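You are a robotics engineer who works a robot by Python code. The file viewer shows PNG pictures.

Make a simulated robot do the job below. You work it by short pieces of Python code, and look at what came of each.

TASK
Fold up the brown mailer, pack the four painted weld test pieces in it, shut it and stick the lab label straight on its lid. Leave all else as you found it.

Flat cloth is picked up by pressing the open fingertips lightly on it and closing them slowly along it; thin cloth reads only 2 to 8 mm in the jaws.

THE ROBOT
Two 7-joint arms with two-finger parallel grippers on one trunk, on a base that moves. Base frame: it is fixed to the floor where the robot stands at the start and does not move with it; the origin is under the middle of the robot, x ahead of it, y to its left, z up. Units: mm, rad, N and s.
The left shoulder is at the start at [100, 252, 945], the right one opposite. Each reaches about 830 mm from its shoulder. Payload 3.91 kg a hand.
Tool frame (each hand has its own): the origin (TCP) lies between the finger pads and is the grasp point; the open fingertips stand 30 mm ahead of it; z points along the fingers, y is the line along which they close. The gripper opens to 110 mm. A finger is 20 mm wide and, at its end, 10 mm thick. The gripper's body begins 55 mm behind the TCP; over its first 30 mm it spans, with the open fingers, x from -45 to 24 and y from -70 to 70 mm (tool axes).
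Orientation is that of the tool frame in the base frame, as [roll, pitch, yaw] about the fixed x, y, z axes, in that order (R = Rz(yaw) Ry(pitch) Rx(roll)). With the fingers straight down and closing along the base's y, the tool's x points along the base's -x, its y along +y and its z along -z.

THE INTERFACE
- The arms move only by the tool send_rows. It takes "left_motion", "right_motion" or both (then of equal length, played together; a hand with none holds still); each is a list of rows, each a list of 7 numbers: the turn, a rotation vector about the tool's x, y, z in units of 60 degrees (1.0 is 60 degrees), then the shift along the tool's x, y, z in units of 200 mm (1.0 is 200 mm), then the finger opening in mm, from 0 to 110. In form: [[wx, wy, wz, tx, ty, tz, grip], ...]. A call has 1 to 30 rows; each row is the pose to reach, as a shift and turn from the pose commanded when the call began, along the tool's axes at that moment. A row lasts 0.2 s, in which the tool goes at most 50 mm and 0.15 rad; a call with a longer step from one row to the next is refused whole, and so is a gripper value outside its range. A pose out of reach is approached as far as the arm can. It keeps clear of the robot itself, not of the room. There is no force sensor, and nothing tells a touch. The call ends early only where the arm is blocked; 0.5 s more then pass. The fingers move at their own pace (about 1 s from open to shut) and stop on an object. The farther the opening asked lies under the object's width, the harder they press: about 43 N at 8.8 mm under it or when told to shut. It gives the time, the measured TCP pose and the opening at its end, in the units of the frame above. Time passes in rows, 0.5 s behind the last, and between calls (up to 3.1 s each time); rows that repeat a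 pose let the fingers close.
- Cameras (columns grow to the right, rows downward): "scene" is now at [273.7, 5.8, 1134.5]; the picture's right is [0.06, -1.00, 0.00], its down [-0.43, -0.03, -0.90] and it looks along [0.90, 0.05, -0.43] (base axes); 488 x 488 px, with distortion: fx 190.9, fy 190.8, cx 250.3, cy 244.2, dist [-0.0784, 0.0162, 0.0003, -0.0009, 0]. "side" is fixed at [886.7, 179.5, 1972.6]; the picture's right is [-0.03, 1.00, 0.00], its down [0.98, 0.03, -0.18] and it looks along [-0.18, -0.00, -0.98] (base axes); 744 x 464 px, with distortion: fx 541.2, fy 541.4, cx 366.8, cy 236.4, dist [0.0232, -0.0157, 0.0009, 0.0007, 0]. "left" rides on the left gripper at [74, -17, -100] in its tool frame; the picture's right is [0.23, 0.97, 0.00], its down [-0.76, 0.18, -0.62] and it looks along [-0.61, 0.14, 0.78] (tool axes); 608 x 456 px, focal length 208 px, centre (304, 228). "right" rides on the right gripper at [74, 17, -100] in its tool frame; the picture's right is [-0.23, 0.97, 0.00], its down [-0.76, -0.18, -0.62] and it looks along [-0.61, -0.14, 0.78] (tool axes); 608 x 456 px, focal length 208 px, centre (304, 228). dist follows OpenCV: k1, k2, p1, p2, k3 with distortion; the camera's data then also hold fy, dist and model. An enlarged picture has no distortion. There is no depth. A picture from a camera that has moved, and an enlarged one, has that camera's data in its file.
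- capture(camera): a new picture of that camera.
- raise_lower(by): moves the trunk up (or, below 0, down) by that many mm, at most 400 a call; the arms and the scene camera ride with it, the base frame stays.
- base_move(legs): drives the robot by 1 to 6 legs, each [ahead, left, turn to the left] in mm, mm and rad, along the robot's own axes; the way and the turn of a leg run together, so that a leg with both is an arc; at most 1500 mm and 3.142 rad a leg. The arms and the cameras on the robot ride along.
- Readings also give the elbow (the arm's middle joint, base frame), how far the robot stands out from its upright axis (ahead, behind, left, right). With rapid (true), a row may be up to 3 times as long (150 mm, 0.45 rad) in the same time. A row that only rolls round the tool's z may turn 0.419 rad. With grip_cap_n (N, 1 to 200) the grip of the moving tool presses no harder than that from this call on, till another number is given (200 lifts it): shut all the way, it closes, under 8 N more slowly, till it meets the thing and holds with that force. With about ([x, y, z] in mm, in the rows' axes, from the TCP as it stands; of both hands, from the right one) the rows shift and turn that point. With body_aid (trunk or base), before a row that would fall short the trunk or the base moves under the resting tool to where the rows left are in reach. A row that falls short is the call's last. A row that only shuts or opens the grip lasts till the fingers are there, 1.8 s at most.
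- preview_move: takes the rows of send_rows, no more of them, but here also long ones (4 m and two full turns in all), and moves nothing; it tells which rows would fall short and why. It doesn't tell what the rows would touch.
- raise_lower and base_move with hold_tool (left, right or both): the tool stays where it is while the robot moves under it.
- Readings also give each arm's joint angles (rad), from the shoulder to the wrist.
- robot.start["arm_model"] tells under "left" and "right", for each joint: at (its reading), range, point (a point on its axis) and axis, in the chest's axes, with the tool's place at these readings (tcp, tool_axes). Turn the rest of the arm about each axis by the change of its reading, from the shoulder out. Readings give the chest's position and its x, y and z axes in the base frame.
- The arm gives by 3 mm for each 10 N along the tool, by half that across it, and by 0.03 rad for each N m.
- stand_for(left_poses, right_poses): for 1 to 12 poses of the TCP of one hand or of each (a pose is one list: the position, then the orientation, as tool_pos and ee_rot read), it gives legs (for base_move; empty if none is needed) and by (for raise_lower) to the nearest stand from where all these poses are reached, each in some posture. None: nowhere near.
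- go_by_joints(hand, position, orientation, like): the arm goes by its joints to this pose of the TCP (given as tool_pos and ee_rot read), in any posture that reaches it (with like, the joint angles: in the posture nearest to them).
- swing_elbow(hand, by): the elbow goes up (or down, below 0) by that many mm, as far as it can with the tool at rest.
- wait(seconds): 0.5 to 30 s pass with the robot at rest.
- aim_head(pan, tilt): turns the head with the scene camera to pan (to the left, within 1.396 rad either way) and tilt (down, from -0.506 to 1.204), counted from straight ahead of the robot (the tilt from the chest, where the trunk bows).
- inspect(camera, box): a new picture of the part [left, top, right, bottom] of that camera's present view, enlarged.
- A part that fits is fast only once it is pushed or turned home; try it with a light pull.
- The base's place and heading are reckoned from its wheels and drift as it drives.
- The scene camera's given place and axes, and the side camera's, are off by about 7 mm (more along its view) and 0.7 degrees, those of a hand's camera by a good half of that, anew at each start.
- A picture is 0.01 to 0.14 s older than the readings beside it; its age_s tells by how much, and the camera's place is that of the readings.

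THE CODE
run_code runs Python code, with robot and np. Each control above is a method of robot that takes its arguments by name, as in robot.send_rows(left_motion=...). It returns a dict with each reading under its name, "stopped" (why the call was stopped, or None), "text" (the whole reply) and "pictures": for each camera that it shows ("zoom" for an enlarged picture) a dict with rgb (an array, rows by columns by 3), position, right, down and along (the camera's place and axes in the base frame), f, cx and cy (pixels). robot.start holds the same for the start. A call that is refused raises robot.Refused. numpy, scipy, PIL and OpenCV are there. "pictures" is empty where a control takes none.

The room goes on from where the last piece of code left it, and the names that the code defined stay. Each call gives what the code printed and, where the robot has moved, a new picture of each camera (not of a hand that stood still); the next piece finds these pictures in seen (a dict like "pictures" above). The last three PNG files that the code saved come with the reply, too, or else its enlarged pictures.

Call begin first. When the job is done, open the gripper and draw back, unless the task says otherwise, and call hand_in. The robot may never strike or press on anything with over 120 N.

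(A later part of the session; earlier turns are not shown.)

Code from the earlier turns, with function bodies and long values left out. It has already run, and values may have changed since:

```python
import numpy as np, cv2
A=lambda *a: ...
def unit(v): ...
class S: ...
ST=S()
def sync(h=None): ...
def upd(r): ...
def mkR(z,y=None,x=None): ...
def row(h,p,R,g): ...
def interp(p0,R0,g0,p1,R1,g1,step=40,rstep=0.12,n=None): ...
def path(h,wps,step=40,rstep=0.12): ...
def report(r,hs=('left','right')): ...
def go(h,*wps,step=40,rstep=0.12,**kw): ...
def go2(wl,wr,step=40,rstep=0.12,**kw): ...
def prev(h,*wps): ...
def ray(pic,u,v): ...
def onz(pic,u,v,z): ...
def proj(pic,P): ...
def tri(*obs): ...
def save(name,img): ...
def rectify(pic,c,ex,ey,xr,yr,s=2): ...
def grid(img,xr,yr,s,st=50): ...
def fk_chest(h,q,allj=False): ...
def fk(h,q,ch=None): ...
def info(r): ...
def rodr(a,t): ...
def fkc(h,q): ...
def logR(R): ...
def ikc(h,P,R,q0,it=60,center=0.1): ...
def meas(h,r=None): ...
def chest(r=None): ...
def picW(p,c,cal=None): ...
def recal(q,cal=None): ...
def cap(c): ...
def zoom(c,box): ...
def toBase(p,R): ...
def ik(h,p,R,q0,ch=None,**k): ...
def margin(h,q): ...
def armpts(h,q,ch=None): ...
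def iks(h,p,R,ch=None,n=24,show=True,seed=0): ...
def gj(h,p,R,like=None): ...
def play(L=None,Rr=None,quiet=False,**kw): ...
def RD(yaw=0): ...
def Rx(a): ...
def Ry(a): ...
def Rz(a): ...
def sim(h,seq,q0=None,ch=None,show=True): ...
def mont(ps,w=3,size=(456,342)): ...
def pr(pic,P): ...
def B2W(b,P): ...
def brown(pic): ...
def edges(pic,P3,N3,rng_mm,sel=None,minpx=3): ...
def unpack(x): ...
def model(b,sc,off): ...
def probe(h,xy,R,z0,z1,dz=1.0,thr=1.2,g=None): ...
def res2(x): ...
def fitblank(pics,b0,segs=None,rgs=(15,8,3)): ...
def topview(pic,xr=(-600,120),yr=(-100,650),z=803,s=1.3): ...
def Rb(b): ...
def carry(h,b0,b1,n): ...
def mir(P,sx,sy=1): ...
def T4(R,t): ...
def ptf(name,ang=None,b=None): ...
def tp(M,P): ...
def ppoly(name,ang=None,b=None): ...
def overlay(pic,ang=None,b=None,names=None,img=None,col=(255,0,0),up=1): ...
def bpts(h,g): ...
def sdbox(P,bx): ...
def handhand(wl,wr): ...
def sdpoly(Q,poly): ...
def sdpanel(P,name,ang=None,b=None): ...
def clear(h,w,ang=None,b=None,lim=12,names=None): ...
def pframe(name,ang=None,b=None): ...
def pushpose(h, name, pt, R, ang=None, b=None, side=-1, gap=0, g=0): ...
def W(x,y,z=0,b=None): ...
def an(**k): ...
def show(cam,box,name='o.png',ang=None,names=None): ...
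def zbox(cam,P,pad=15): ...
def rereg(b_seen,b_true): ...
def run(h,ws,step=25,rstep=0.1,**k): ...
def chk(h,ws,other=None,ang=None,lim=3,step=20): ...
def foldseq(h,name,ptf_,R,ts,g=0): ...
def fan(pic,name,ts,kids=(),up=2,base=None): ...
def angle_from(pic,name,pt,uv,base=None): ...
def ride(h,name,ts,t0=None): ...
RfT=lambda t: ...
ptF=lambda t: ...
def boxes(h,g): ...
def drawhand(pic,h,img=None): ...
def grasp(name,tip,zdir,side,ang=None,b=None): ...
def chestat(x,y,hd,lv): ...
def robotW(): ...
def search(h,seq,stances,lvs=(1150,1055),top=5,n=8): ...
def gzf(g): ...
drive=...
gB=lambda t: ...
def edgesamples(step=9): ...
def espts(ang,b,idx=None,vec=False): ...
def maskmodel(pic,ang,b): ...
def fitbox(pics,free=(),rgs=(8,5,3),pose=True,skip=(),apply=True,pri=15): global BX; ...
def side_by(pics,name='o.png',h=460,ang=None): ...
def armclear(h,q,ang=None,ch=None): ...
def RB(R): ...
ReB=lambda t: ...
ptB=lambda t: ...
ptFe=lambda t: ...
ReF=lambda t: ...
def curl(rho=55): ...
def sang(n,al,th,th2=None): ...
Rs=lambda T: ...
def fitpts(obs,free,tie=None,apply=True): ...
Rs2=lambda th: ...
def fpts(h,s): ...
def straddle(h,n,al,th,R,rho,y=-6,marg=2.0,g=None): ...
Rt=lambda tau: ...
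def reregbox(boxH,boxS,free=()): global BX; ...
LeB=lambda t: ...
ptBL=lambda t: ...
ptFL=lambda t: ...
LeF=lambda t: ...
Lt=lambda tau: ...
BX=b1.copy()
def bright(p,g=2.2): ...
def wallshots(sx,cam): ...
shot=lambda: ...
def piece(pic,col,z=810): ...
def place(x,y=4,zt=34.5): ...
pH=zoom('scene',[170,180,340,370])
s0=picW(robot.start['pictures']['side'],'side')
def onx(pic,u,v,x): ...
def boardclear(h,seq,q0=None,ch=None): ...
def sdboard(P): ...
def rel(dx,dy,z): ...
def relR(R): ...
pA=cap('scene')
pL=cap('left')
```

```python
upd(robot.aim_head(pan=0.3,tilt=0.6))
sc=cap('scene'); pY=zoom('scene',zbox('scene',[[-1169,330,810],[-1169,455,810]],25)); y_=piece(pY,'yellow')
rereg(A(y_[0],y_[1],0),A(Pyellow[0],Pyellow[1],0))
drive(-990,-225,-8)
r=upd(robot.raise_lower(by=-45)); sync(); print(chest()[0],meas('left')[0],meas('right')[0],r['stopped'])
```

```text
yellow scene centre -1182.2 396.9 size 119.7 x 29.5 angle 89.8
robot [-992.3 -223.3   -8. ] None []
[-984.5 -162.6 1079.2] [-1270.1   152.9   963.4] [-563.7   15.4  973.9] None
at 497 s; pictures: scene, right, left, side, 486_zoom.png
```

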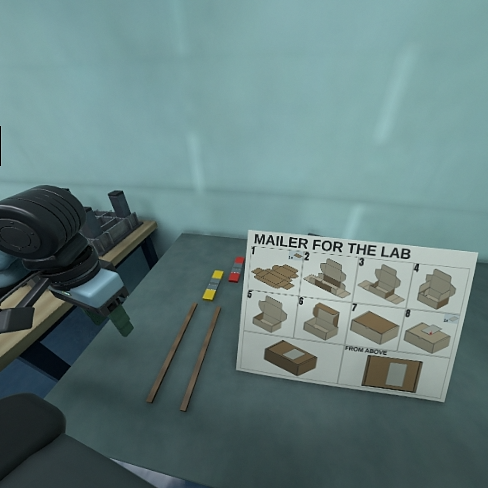

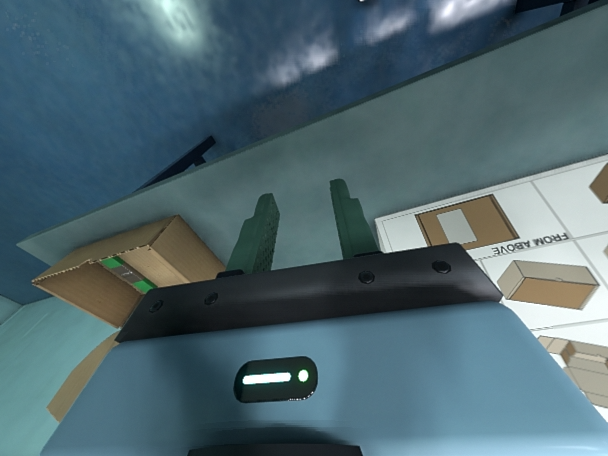

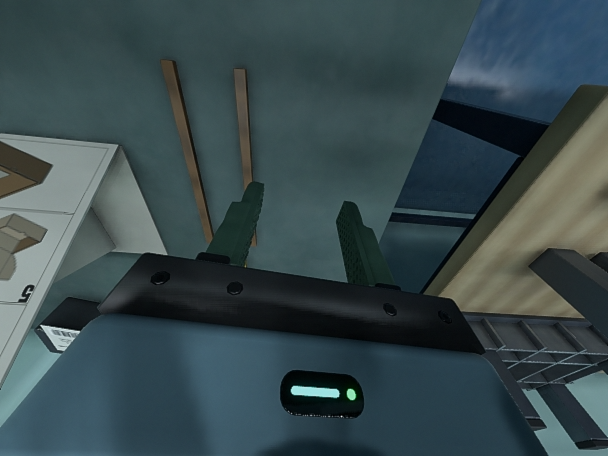

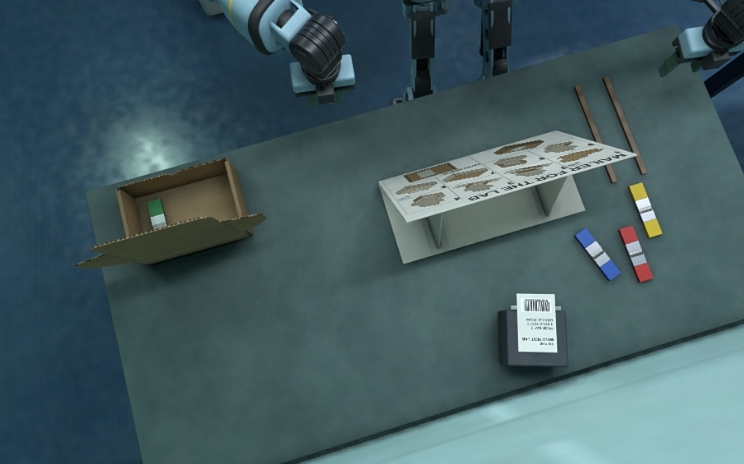

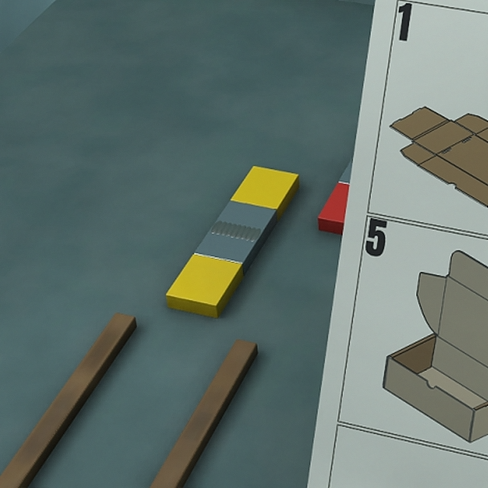

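```python
ws=[([-1200,330,940],RD(0),56),([-1169,420,915],RD(0),56)]
boardclear('left',path('left',ws,25)); run('left',ws,step=25); upd(robot.wait(seconds=0.5))
pL=cap('left'); y_=piece(pL,'yellow'); r_=piece(pL,'red'); 
pZ=zoom('left',[0,100,200,330])
```

```text
left worst err 0.0 min margins [0.8, 1.07, 1.05, 0.15, 1.1, 0.08, 1.89] end q [2.16, 0.67, -1.52, 1.36, 1.58, -1.65, 0.83]
  board clearance (80, 'cam') elbow x min -1522.0
t=499.9 stopped=None
  left: p=[-1168.9   419.6   914.5] err=[ 0.1 -0.4 -0.5] rerr=[-0.1  0.1 -0.2] gap=56.5 q=[2.026, 0.653, -1.295, 1.358, 1.443, -1.765, 0.815]
yellow left centre -1170.4 397.4 size 117.1 x 28.4 angle 89.4
red left centre -1115.5 438.4 size 33.8 x 28.8 angle -89.8
at 500 s; pictures: scene, left, side, 493_zoom.png
```

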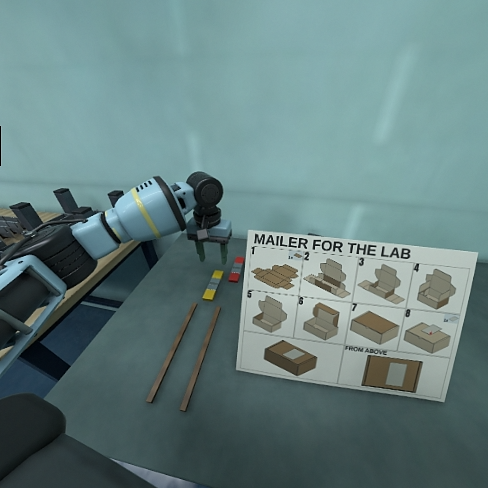

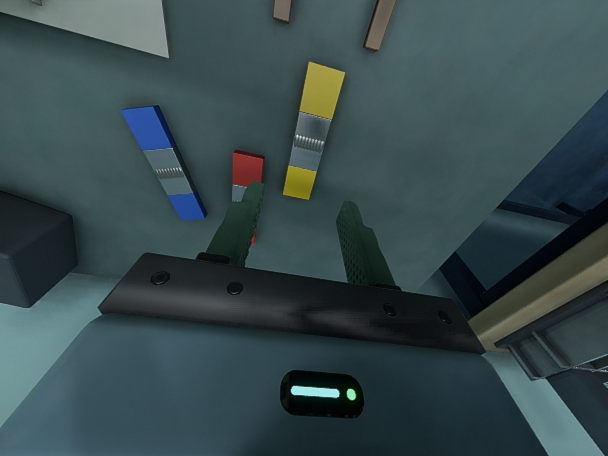

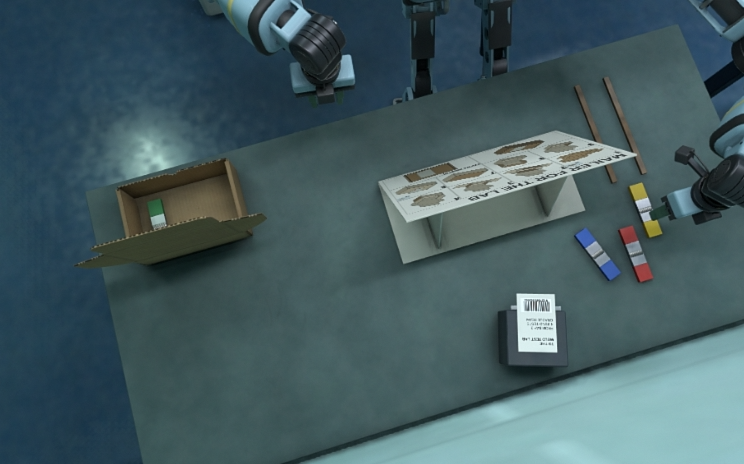

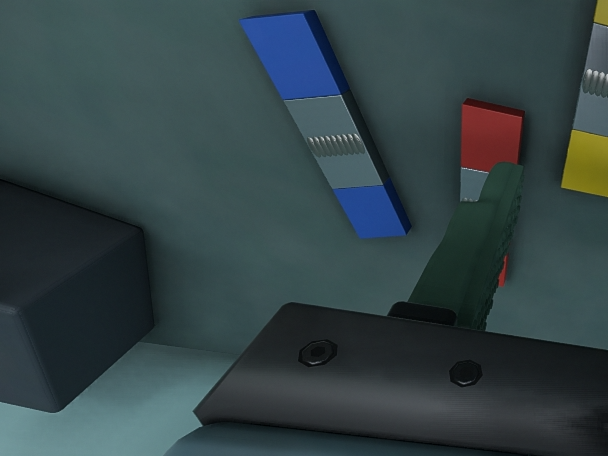

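```python
rereg(A(y_[0],y_[1],y_[2]-180 if y_[2]>0 else y_[2]),A(*Pyellow))
def pick(c,R,gap=52):
    ws=[([c[0],c[1],880],R,gap),([c[0],c[1],845],R,gap),([c[0],c[1],832.5],R,gap,3)]
    run('left',ws,step=16)
    go('left',(None,None,0,6),grip_cap_n=200)
    go('left',([c[0],c[1],900],),step=15)
    return ST.last['left_finger_gap']
g=pick(Pyellow,RD(Pyellow[2]+90))
ws=[([-1200,330,940],RD(0)),(rel(-330,335,965),relR(RD(0)))]; boardclear('left',path('left',ws,25)); run('left',ws,step=25)
def drive2(*targets):
    x0,y0,h0=robotW(); legs=[]
    for x,y,hd in targets:
        if abs(hd-h0)>0.7: legs.append([0,0,float(np.radians(hd-h0))]); h0=hd
        d=Rz(-(90+h0))@A(x-x0,y-y0,0)
        if np.linalg.norm(d)>3: legs.append([float(d[0]),float(d[1]),0])
        x0,y0=x,y
    r=upd(robot.base_move(legs=legs)); sync(); print('robot',np.round(robotW(),1),r['stopped'],[l for l in r['text'].split('\n') if 'short' in l or 'bump' in l]); return r
if 27<g<32:
    drive2((-990,-385,-8)); upd(robot.raise_lower(by=45)); sync()
    drive2((-150,-385,0))
    upd(robot.aim_head(pan=0.1,tilt=0.68))
    pH=zoom('scene',[140,170,340,370]); save('o.png',overlay(pH))
```

```text
t=502.4 stopped=None
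  left: p=[-1169.    390.8   834. ] err=[ 0.  -1.5  1.5] rerr=[ 0.2  0.  -0.1] gap=52.8 q=[1.883, 0.714, -1.339, 1.482, 1.379, -1.623, 0.866]
t=504.2 stopped=None
  left: p=[-1168.9   390.9   834.1] err=[ 0.2 -1.4  1.6] rerr=[ 0.2  0.  -0.1] gap=29.7 q=[1.883, 0.714, -1.339, 1.482, 1.377, -1.625, 0.866]
t=505.7 stopped=None
  left: p=[-1170.2   391.6   900.8] err=[-1.2 -0.7  0.8] rerr=[ 0.2  0.  -0.1] gap=29.7 q=[1.977, 0.71, -1.278, 1.489, 1.436, -1.756, 0.874]
left worst err 0.0 min margins [0.71, 1.16, 1.12, 0.09, 1.02, 0.24, 1.94] end q [2.25, 1.4, -1.36, 2.43, 1.84, -1.77, 1.05]
  board clearance (80, 'wrist') elbow x min -1533.0
t=508.6 stopped=None
  left: p=[-1269.5   145.9   964. ] err=[-1.9 -1.7 -1. ] rerr=[-0.   0.3  0.1] gap=29.7 q=[1.997, 1.395, -1.087, 2.431, 1.829, -1.82, 1.065]
robot [-987.7 -383.1   -7.9] None []
robot [-135.7 -382.5    0.6] None []
at 521 s; pictures: scene, right, left, side, o.png
```

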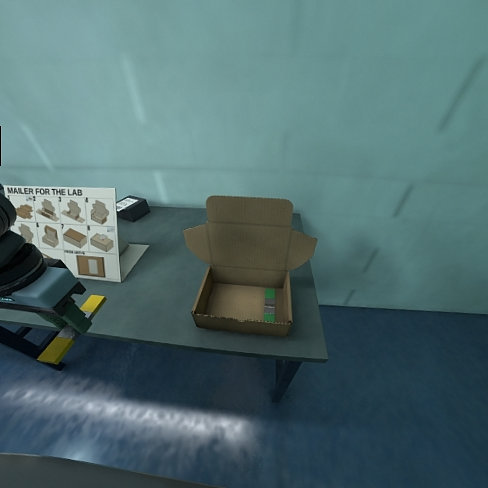

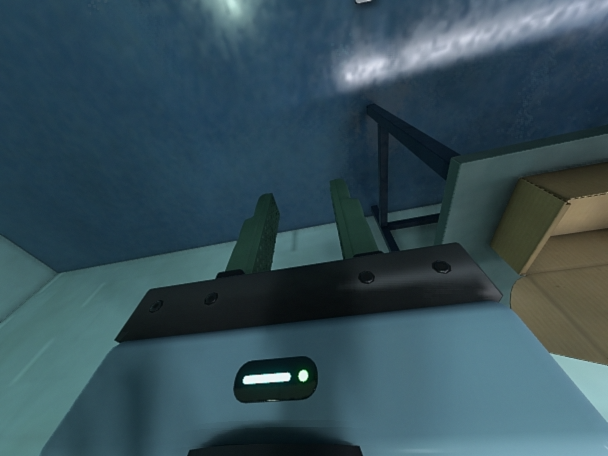

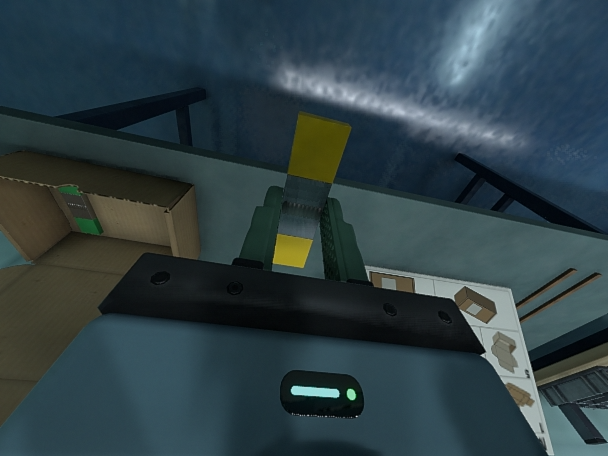

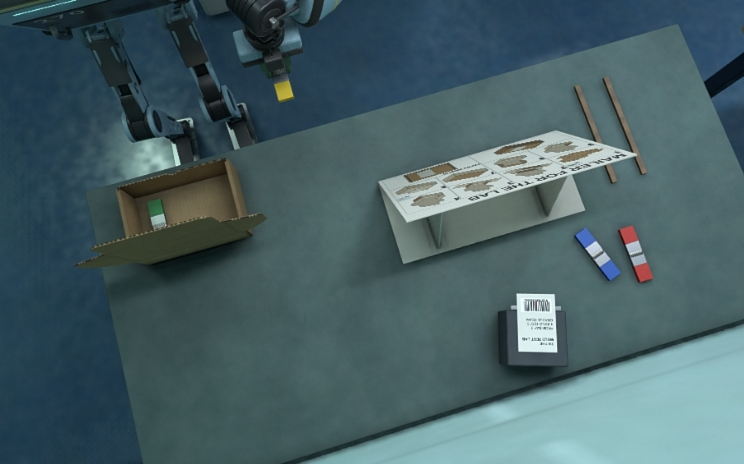

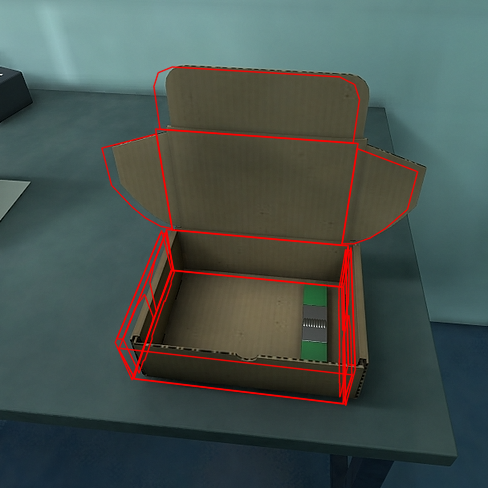

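```python
def reregbox(boxH=[140,170,340,370],boxS=[60,110,300,290]):
    global BX
    pS=zoom('side',boxS); _,bs=fitbox([pS],(),rgs=(6,4,3),apply=False); BX=bs.copy()
    pH=zoom('scene',boxH); _,bh=fitbox([pH],(),rgs=(25,14,8,4,3),apply=False,pri=100)
    rereg(bh,bs); return pS,pH
pS,pH=reregbox()
ws=[(W(-100,-30,180),RB(RD(0))),(W(23.5,2,150),RB(RD(0)))]; chk('left',ws,lim=20); run('left',ws,step=25)
pL=cap('left'); save('o.png',overlay(pL,names=['F','B','iL','iR','bot'])); piece(pL,'green',813)
print(W(70,4,0))
```

```text
box [-209.8  128.3   -0.1] {} n [187] med 0.64
box [-196.4  134.8    0.9] {} n [203] med 0.58
left worst err 0.0 min margins [0.77, 0.69, 0.93, 0.13, 1.09, 0.06, 1.74] end q [2.19, 0.29, -1.64, 1.55, 1.68, -1.54, 1.26]
  near: {} hands: (333.8, 'cam', 'body')
t=524.9 stopped=None
  left: p=[-186.4  131.3  947.9] err=[-0.1  1.  -2.1] rerr=[0.2 0.3 0.2] gap=29.7 q=[2.002, 0.271, -1.395, 1.538, 1.491, -1.728, 1.264]
Traceback (most recent call last):
  File "code98", line 8, in <module>
    pL=cap('left'); save('o.png',overlay(pL,names=['F','B','iL','iR','bot'])); piece(pL,'green',813)
                                                                               ~~~~~^^^^^^^^^^^^^^^^
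  File "code90", line 14, in piece
    (cx,cy),(w,h),a=cv2.minAreaRect(np.array(pts,np.float32))
                    ~~~~~~~~~~~~~~~^^^^^^^^^^^^^^^^^^^^^^^^^^
cv2.error: OpenCV(4.12.0) /io/opencv/modules/imgproc/src/convhull.cpp:143: error: (-215:Assertion failed) total >= 0 && (depth == CV_32F || depth == CV_32S) in function 'convexHull'
at 525 s; pictures: scene, left, side, o.png
```

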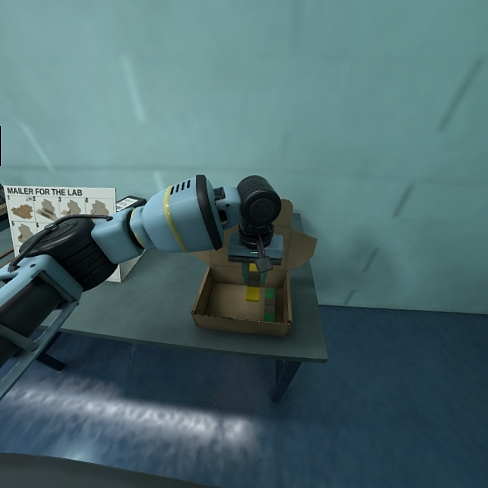

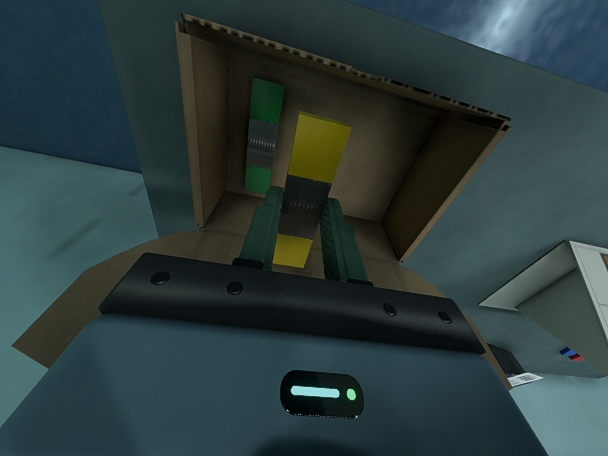

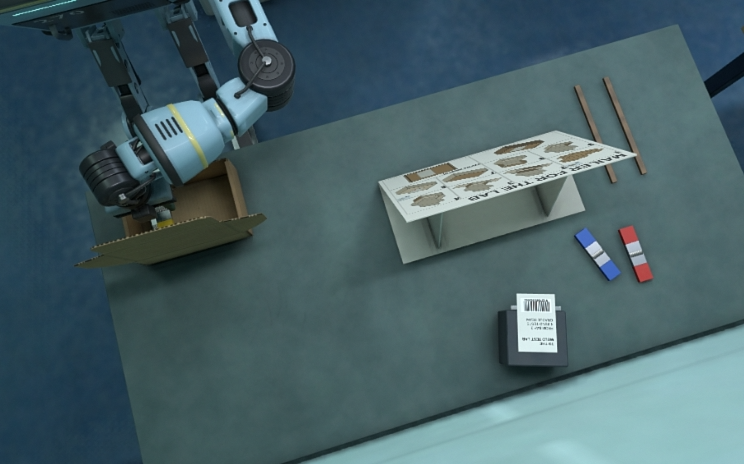

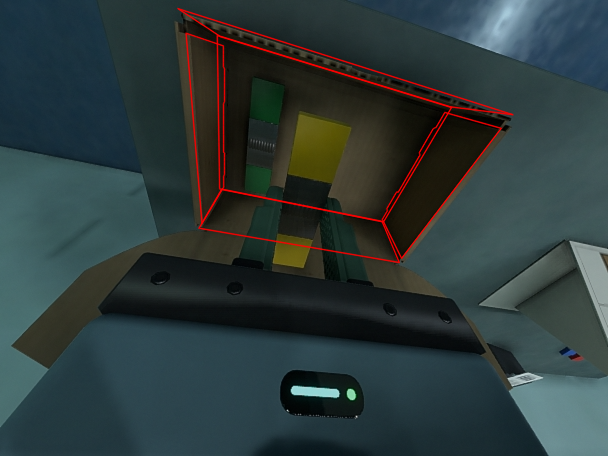

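```python
place(23.5,3,37.5)
go('left',(W(-150,-70,210),),(rel(-330,335,1010),relR(RD(0)),56),step=30)
pH=zoom('scene',[170,240,320,360]); save('o.png',pH['rgb'])
def toleft():
    drive2((-975,-385,0)); drive2((-990,-235,-8)); upd(robot.raise_lower(by=-45)); sync(); upd(robot.aim_head(pan=0.3,tilt=0.6))
toleft()
pA=zoom('scene',[130,220,330,420]); 
im=pA['rgb'].copy()
for P in ([-1046,164,802],[-1045,318,1075],[-1114,417,810]): cv2.drawMarker(im,tuple(pr(pA,A(P))[0].round().astype(int).tolist()),(255,0,0),0,12)
save('o2.png',im)
```

```text
t=526.8 stopped=None
  left: p=[-188.5  131.4  854. ] err=[-2.2  0.1 -1. ] rerr=[0.2 0.1 0.2] gap=29.7 q=[1.876, 0.281, -1.501, 1.524, 1.375, -1.578, 1.244]
t=528.5 stopped=None
  left: p=[-186.3  130.5  837.4] err=[ 0.  -0.8 -0.1] rerr=[0.2 0.1 0.2] gap=29.7 q=[1.848, 0.276, -1.513, 1.508, 1.349, -1.555, 1.239]
t=529.7 stopped=None
  left: p=[-186.2  130.6  837.4] err=[ 0.1 -0.7 -0.1] rerr=[0.3 0.1 0.2] gap=37.8 q=[1.848, 0.276, -1.513, 1.508, 1.349, -1.555, 1.237]
t=531.7 stopped=None
  left: p=[-186.6  131.1  950.1] err=[-0.3 -0.2  0.1] rerr=[0.2 0.1 0.2] gap=37.8 q=[2.009, 0.274, -1.396, 1.541, 1.497, -1.726, 1.265]
t=534.8 stopped=None
  left: p=[-486.9  -52.1 1010.3] err=[-1.1  0.6  0.3] rerr=[ 0.2 -0.1 -0.1] gap=56.7 q=[2.103, 1.391, -1.255, 2.393, 1.827, -1.794, 1.031]
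robot [-983.7 -372.2   -1.2] None []
robot [-989.2 -237.    -8.2] None []
at 547 s; pictures: scene, right, left, side, o.png, o2.png
```

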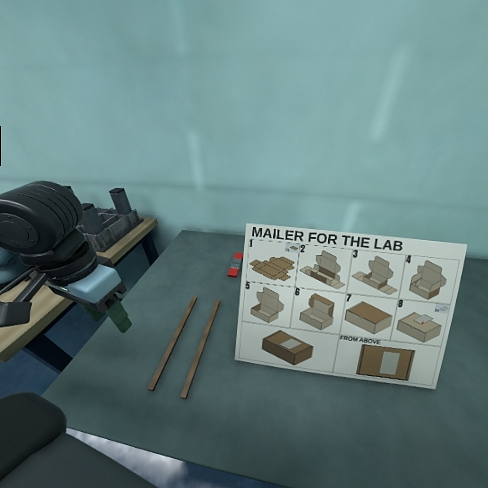

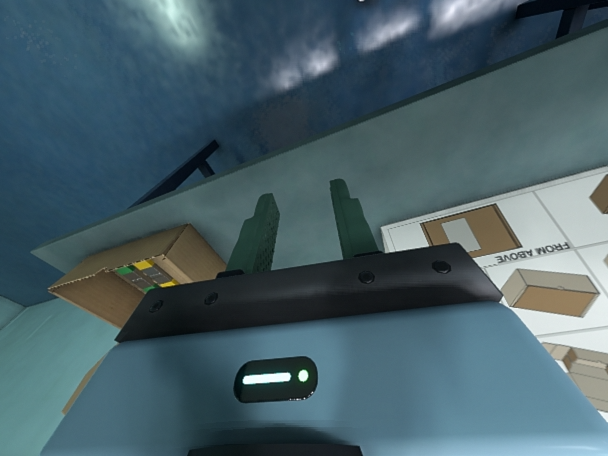

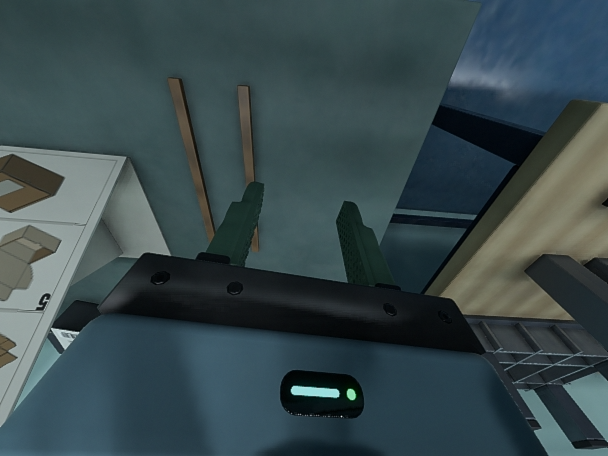

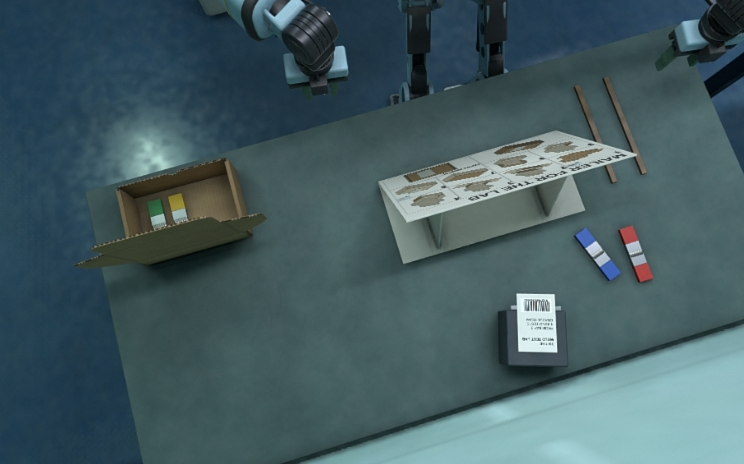

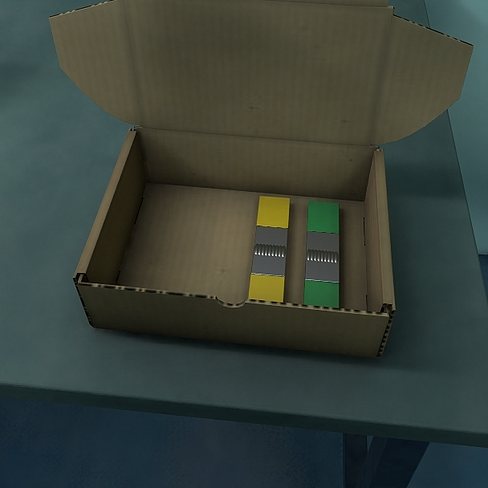

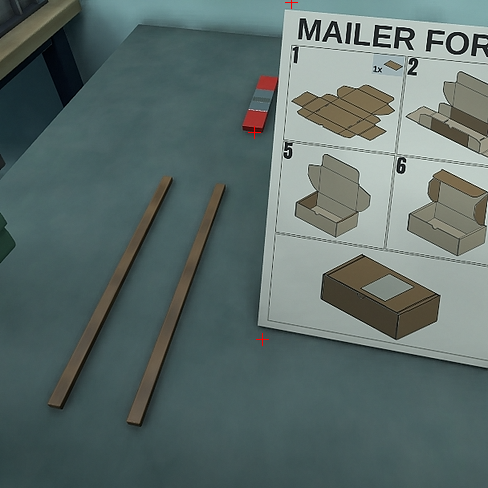

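```python
c_=onz(pA,259,325,802); print(c_); rereg(A(c_[0],c_[1],0),A(-1046,164,0))
drive2((robotW()[0],-220,robotW()[2]))
ws=[([-1200,330,940],RD(0),56),([-1135,490,925],RD(0),90)]
boardclear('left',path('left',ws,25)); run('left',ws,step=25); upd(robot.wait(seconds=0.5))
pL=cap('left'); r_=piece(pL,'red'); b_=piece(pL,'blue'); print(Pred,Pblue)
```

```text
[-1051.    175.1   802. ]
robot [-984.8 -219.2   -8.2] None []
left worst err 0.0 min margins [0.76, 0.82, 1.01, 0.16, 1.1, 0.08, 1.92] end q [2.2, 0.42, -1.55, 0.89, 1.59, -1.65, 0.61]
  board clearance (68, 'cam') elbow x min -1516.0
t=551.6 stopped=None
  left: p=[-1135.7   488.9   926. ] err=[-0.7 -1.1  1. ] rerr=[-0.2  0.1 -0.1] gap=90.6 q=[2.101, 0.398, -1.29, 0.869, 1.375, -1.761, 0.592]
red left centre -1114.3 476.0 size 118.6 x 29.7 angle -90.0
blue left centre -1035.6 453.7 size 117.7 x 29.0 angle -72.3
(-1114.3001708984375, 476.8864440917969, -89.49240899085999) (-1035.3289794921875, 454.6268615722656, -71.7029037475586)
at 552 s; pictures: scene, right, left, side
```

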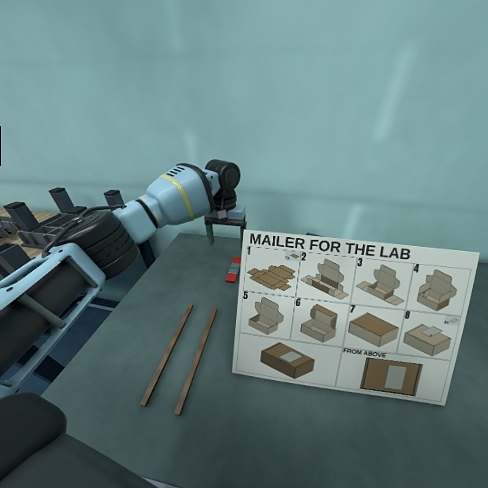

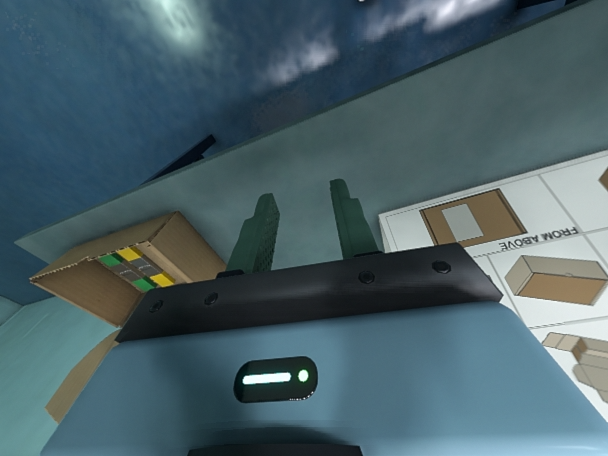

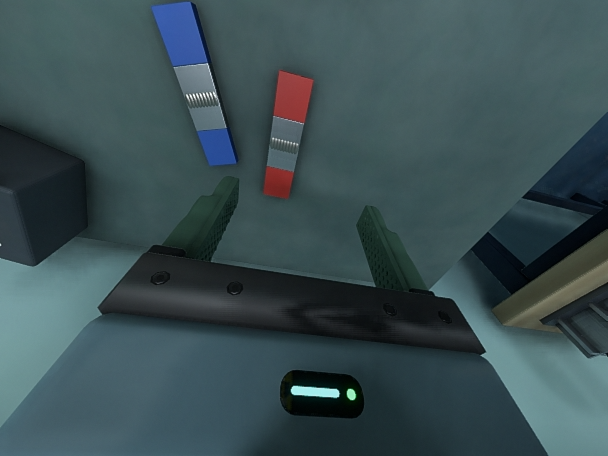

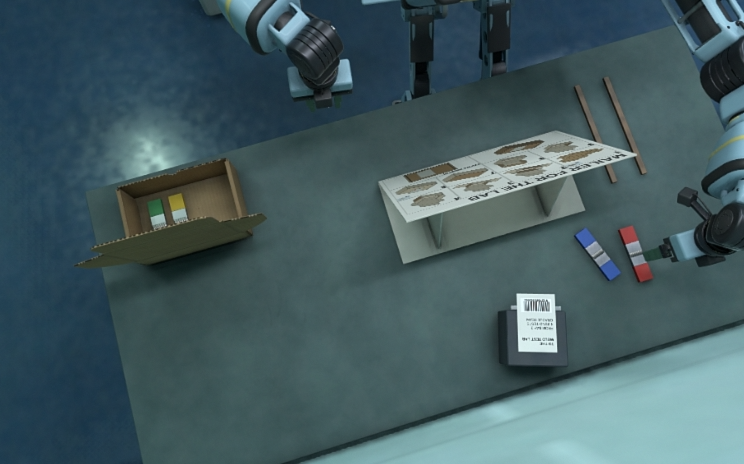

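```python
g=pick(r_,RD(0),50); zg=None
ws=[([-1200,400,930],RD(0)),([-1220,300,950],RD(0)),(rel(-330,335,965),relR(RD(0)))]; boardclear('left',path('left',ws,25)); run('left',ws,step=25)
def toright():
    drive2((-990,-385,-8)); upd(robot.raise_lower(by=45)); sync(); drive2((-155,-385,0)); upd(robot.aim_head(pan=0.1,tilt=0.68))
if 27<g<32:
    toright(); pS,pH=reregbox()
    ws=[(W(-100,-30,180),RB(RD(0))),(W(-23.5,2,150),RB(RD(0)))]; chk('left',ws,lim=20); run('left',ws,step=25)
    pL=cap('left'); save('o.png',overlay(pL,names=['F','B','iL','iR','bot'],img=bright(pL,1.8)))
```

```text
t=554.4 stopped=None
  left: p=[-1114.6   475.1   833.3] err=[-0.3 -0.9  0.8] rerr=[-0.1  0.1 -0.1] gap=50.5 q=[1.963, 0.408, -1.34, 0.963, 1.351, -1.616, 0.674]
t=556.2 stopped=None
  left: p=[-1114.6   475.1   833.3] err=[-0.2 -1.   0.8] rerr=[-0.1  0.  -0.1] gap=29.5 q=[1.963, 0.408, -1.339, 0.963, 1.351, -1.616, 0.674]
t=557.7 stopped=None
  left: p=[-1115.    477.    900.6] err=[-0.6  1.   0.6] rerr=[-0.2  0.1 -0.1] gap=29.5 q=[2.053, 0.405, -1.304, 0.963, 1.377, -1.726, 0.675]
left worst err 0.0 min margins [0.68, 0.9, 1.07, 0.09, 1.01, 0.23, 1.94] end q [2.29, 1.4, -1.38, 2.42, 1.85, -1.77, 1.05]
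  board clearance (63, 'cam') elbow x min -1532.0
t=561.3 stopped=None
  left: p=[-1263.8   158.1   967.6] err=[-0.  -1.3  2.6] rerr=[ 0.2 -0.1  0.2] gap=29.5 q=[1.995, 1.379, -1.07, 2.423, 1.838, -1.829, 1.075]
robot [-991.2 -390.1   -8.3] None []
robot [-144.6 -383.2   -0.1] None []
box [-209.8  128.4   -0.1] {} n [187] med 0.62
box [-203.9  120.3   -0.1] {} n [190] med 0.59
left worst err 0.0 min margins [0.77, 0.85, 0.95, 0.14, 1.08, 0.06, 1.74] end q [2.18, 0.44, -1.62, 1.7, 1.67, -1.56, 1.26]
  near: {} hands: (378.5, 'cam', 'body')
t=576.7 stopped=None
  left: p=[-234.8  131.4  949.7] err=[-1.5  1.  -0.3] rerr=[ 0.1 -0.2 -0.1] gap=29.5 q=[2.009, 0.438, -1.396, 1.7, 1.527, -1.721, 1.257]
at 577 s; pictures: scene, right, left, side, o.png
```

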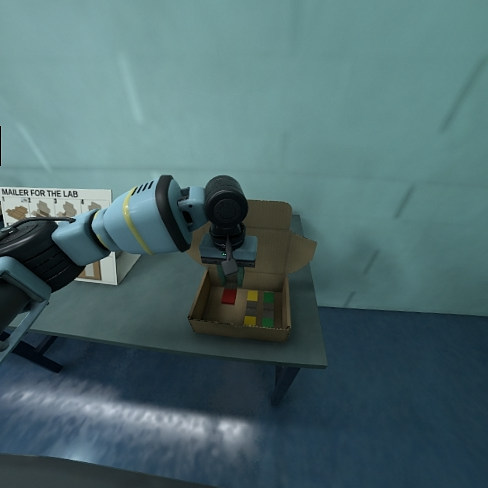

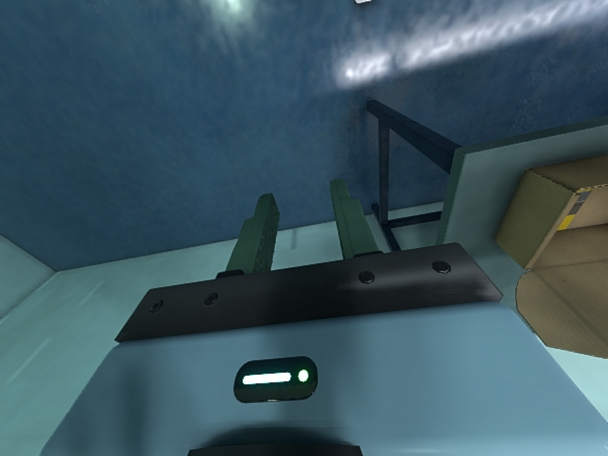

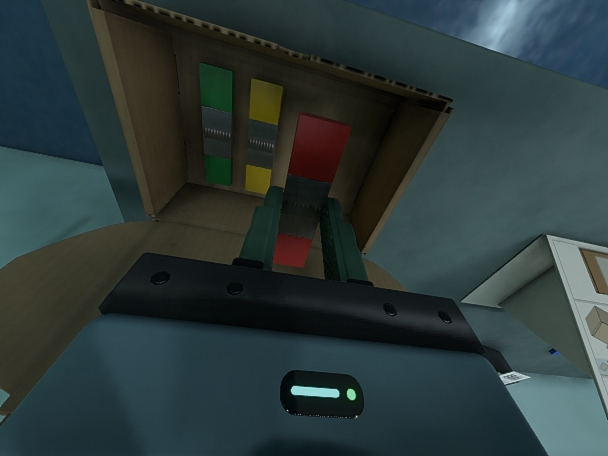

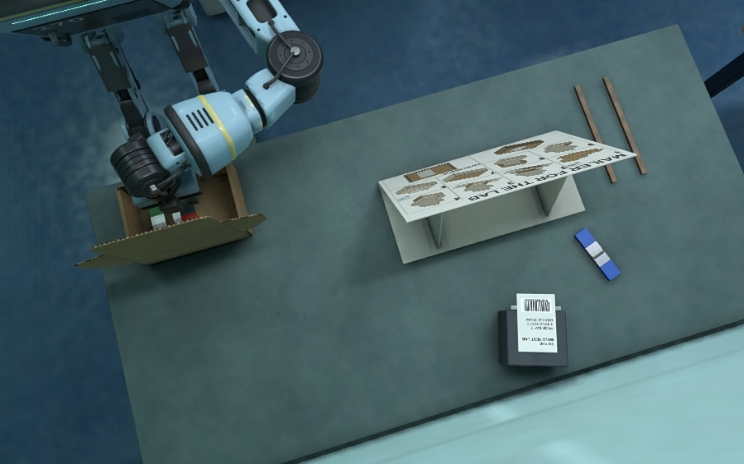

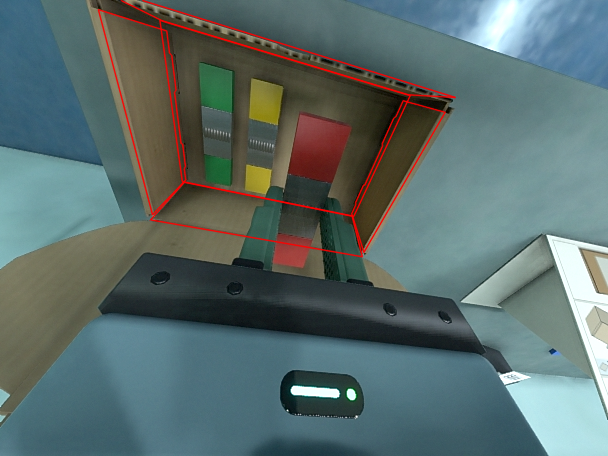

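```python
place(-23.5,3,36.8)
go('left',(W(-150,-70,210),),(rel(-330,335,1010),relR(RD(0)),56),step=30)
pH=zoom('scene',[170,240,320,360]); save('o.png',pH['rgb'])
toleft()
pA=zoom('scene',[130,220,330,420]); 
im=pA['rgb'].copy()
for P in ([-1046,164,802],[-1045,318,1075]): cv2.drawMarker(im,tuple(pr(pA,A(P))[0].round().astype(int).tolist()),(255,0,0),0,12)
save('o2.png',im)
```

```text
t=578.9 stopped=None
  left: p=[-233.2  131.3  853.9] err=[ 0.1 -0.1 -1.1] rerr=[ 0.1 -0.2 -0.1] gap=29.5 q=[1.876, 0.438, -1.492, 1.686, 1.386, -1.581, 1.243]
t=580.7 stopped=None
  left: p=[-233.7  132.1  837.9] err=[-0.4  0.7  1.1] rerr=[ 0.1 -0.2 -0.1] gap=29.5 q=[1.848, 0.435, -1.506, 1.672, 1.358, -1.555, 1.234]
t=581.9 stopped=None
  left: p=[-233.7  132.2  837.9] err=[-0.4  0.8  1.1] rerr=[ 0.1 -0.2 -0.1] gap=37.4 q=[1.848, 0.435, -1.506, 1.67, 1.358, -1.555, 1.234]
t=584.1 stopped=None
  left: p=[-232.9  131.6  948.5] err=[ 0.4  0.2 -1.5] rerr=[ 0.1 -0.2 -0.1] gap=37.4 q=[2.005, 0.431, -1.389, 1.698, 1.524, -1.726, 1.258]
t=586.9 stopped=None
  left: p=[-482.   -41.4 1007.6] err=[-1.6 -2.  -2.4] rerr=[ 0.2  0.  -0.1] gap=56.4 q=[2.117, 1.389, -1.258, 2.402, 1.834, -1.796, 1.045]
robot [-983.5 -387.8    0.3] None []
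robot [-989.4 -229.8   -8.2] None []
at 599 s; pictures: scene, right, left, side, o.png, o2.png
```

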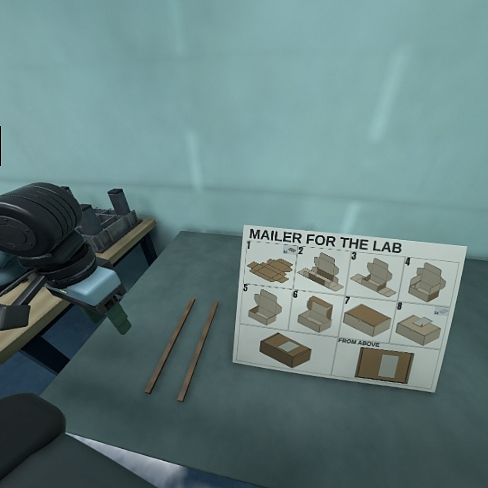

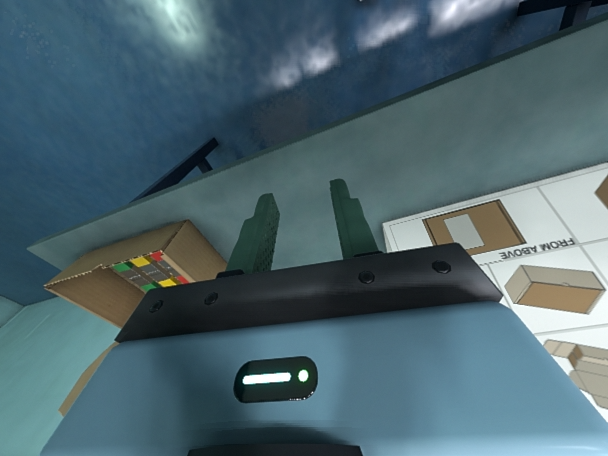

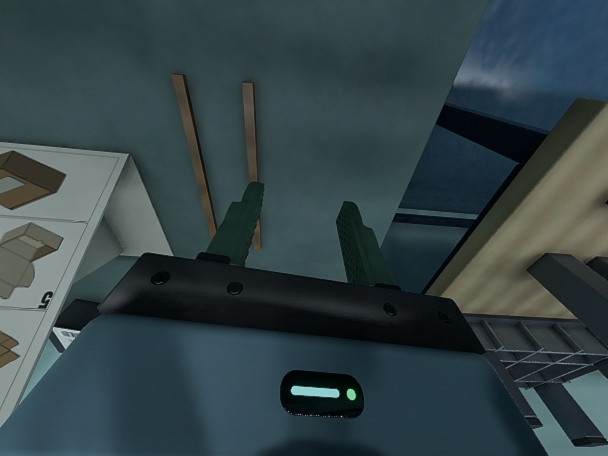

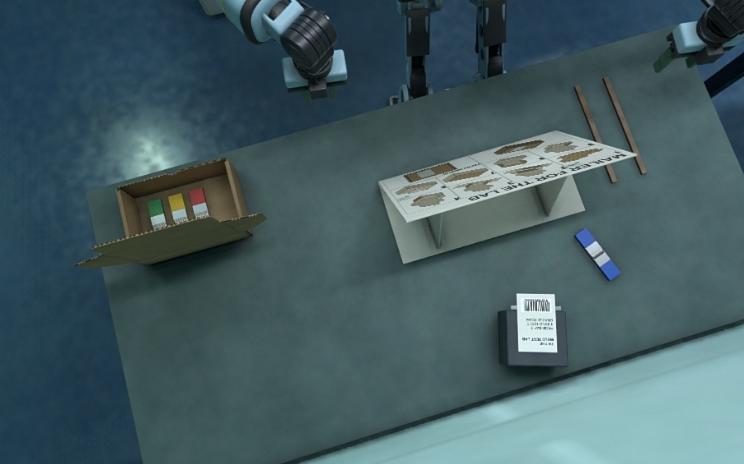

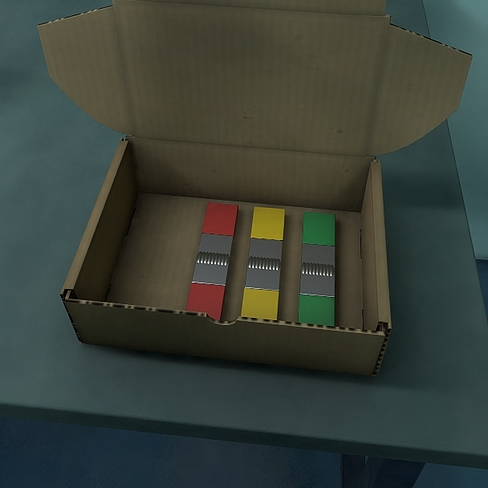

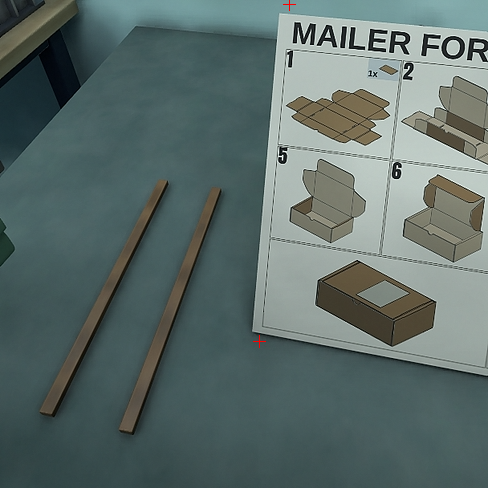

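```python
c_=onz(pA,253,332,802); print(c_); rereg(A(c_[0],c_[1],0),A(-1046,164,0)); print(robotW())
drive2((-1010,-220,robotW()[2]))
for yaw in (18,-162):
    ws=[([-1220,330,940],RD(0 if yaw>0 else -70),56),([-1150,465,915],RD(yaw),56),([-1035.5,454,900],RD(yaw),56),([-1035.5,454,832],RD(yaw),56)]
    print(yaw); boardclear('left',path('left',ws,25))
```

```text
[-1053.8   170.7   802. ]
(np.float64(-981.6176208365353), np.float64(-236.03208454245865), np.float64(-8.162512737671477))
robot [-1010.5  -229.7    -8.3] None []
18
left worst err 0.0 min margins [0.78, 0.59, 0.97, 0.15, 1.11, 0.07, 1.87] end q [2.06, 0.19, -1.6, 0.86, 1.55, -1.5, 1.12]
  board clearance (15, 'cam') elbow x min -1539.0
-162
left worst err 0.0 min margins [0.75, 0.59, 0.96, 0.14, 1.1, 0.08, 0.88] end q [2.07, 0.19, -1.61, 0.86, 1.56, -1.49, -2.02]
  board clearance (17, 'arm') elbow x min -1541.0
at 600 s; pictures: scene, right, left, side
```

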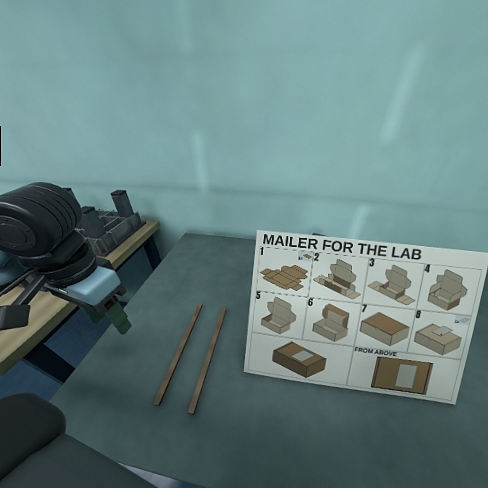

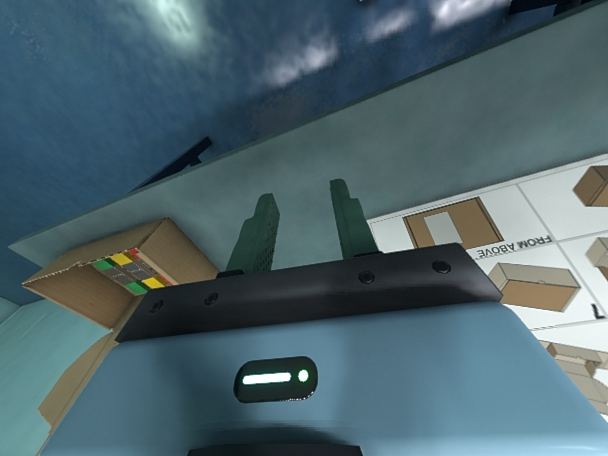

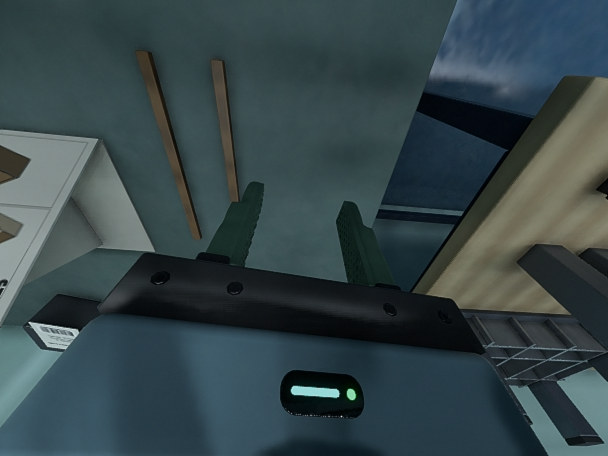

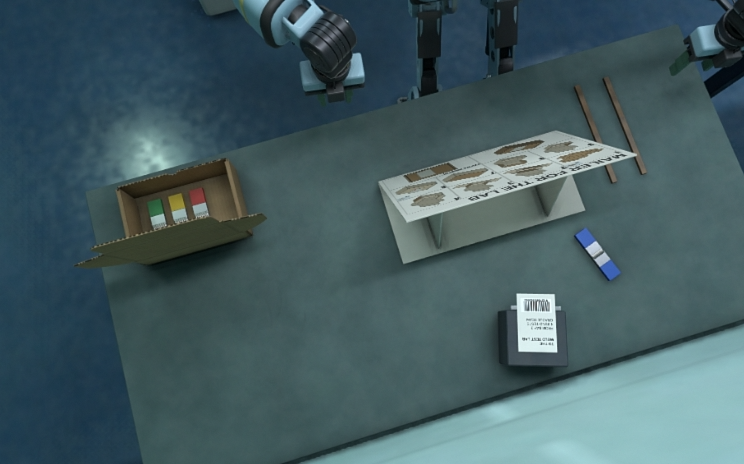

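```python
c0,C0=chest(); x0,y0,h0=robotW()
def chestmoved(x,y,hd):
    dR=Rz(hd-h0); return A(x,y,0)+dR@(c0-A(x0,y0,0)), dR@C0
for st_ in [(-1060,-220,-12),(-1100,-220,-16),(-1130,-215,-20)]:
    ch=chestmoved(*st_); seq=[]
    pts=[([-1250,330,940],RD(-70)),([-1150,465,915],RD(-162)),([-1035.5,454,890],RD(-162)),([-1035.5,454,832],RD(-162))]
    for a_,b_ in zip(pts[:-1],pts[1:]): seq+=interp(A(a_[0]),a_[1],56,A(b_[0]),b_[1],56,25)
    print(st_); boardclear('left',seq,[2.2,0.9,-1.5,1.8,1.6,-1.6,-0.3],ch)
```

```text
(-1060, -220, -12)
left worst err 0.0 min margins [0.73, 0.61, 0.95, 0.67, 1.2, 0.32, 1.01] end q [2.07, 0.21, -1.62, 0.92, 1.56, -1.49, -1.91]
  board clearance (29, 'arm') elbow x min -1499.0
(-1100, -220, -16)
left worst err 0.0 min margins [0.73, 0.62, 0.95, 0.62, 1.19, 0.32, 1.1] end q [2.07, 0.22, -1.62, 0.92, 1.56, -1.49, -1.85]
  board clearance (34, 'arm') elbow x min -1515.0
(-1130, -215, -20)
left worst err 0.0 min margins [0.73, 0.68, 0.94, 0.56, 1.19, 0.32, 1.18] end q [2.07, 0.28, -1.62, 0.98, 1.56, -1.49, -1.77]
  board clearance (40, 'arm') elbow x min -1526.0
at 600 s; pictures: none, as the robot has not moved
```

```python
go('left',(rel(-300,440,990),relR(RD(-40))),step=25)
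drive2((-1120,-220,-19))
ws=[([-1230,370,950],RD(-90),56),([-1150,465,920],RD(-162),80),([-1085,445,915],RD(-162),80)]
boardclear('left',path('left',ws,25)); run('left',ws,step=25); upd(robot.wait(seconds=0.5))
pL=cap('left'); b_=piece(pL,'blue'); print(Pblue)
P=armpts('left',ST.last['left_joint angles']); print(P[3],P[5])
```

```text
t=602.1 stopped=None
  left: p=[-1244.1   248.1   990. ] err=[-0.5 -1.1  0. ] rerr=[-0.1  0.2 -0. ] gap=56.4 q=[2.028, 1.056, -1.1, 2.07, 1.721, -1.936, 0.33]
robot [-1123.   -209.7   -19.2] None []
left worst err 0.0 min margins [0.75, 0.85, 0.96, 0.49, 1.16, 0.12, 1.16] end q [2.2, 0.44, -1.6, 1.19, 1.63, -1.6, -1.75]
  board clearance (66, 'arm') elbow x min -1530.0
t=609.6 stopped=None
  left: p=[-1082.8   444.7   915.1] err=[ 2.2 -0.3  0.1] rerr=[-0.   0.1  0.1] gap=80.4 q=[2.058, 0.424, -1.354, 1.18, 1.443, -1.726, -1.752]
blue left centre -1033.1 455.9 size 117.5 x 28.1 angle -72.7
(-1035.3289794921875, 454.6268615722656, -71.7029037475586)
[-1336.9   273.2  1061.3] [-1083.7   444.2  1104.9]
at 610 s; pictures: scene, right, left, side
```

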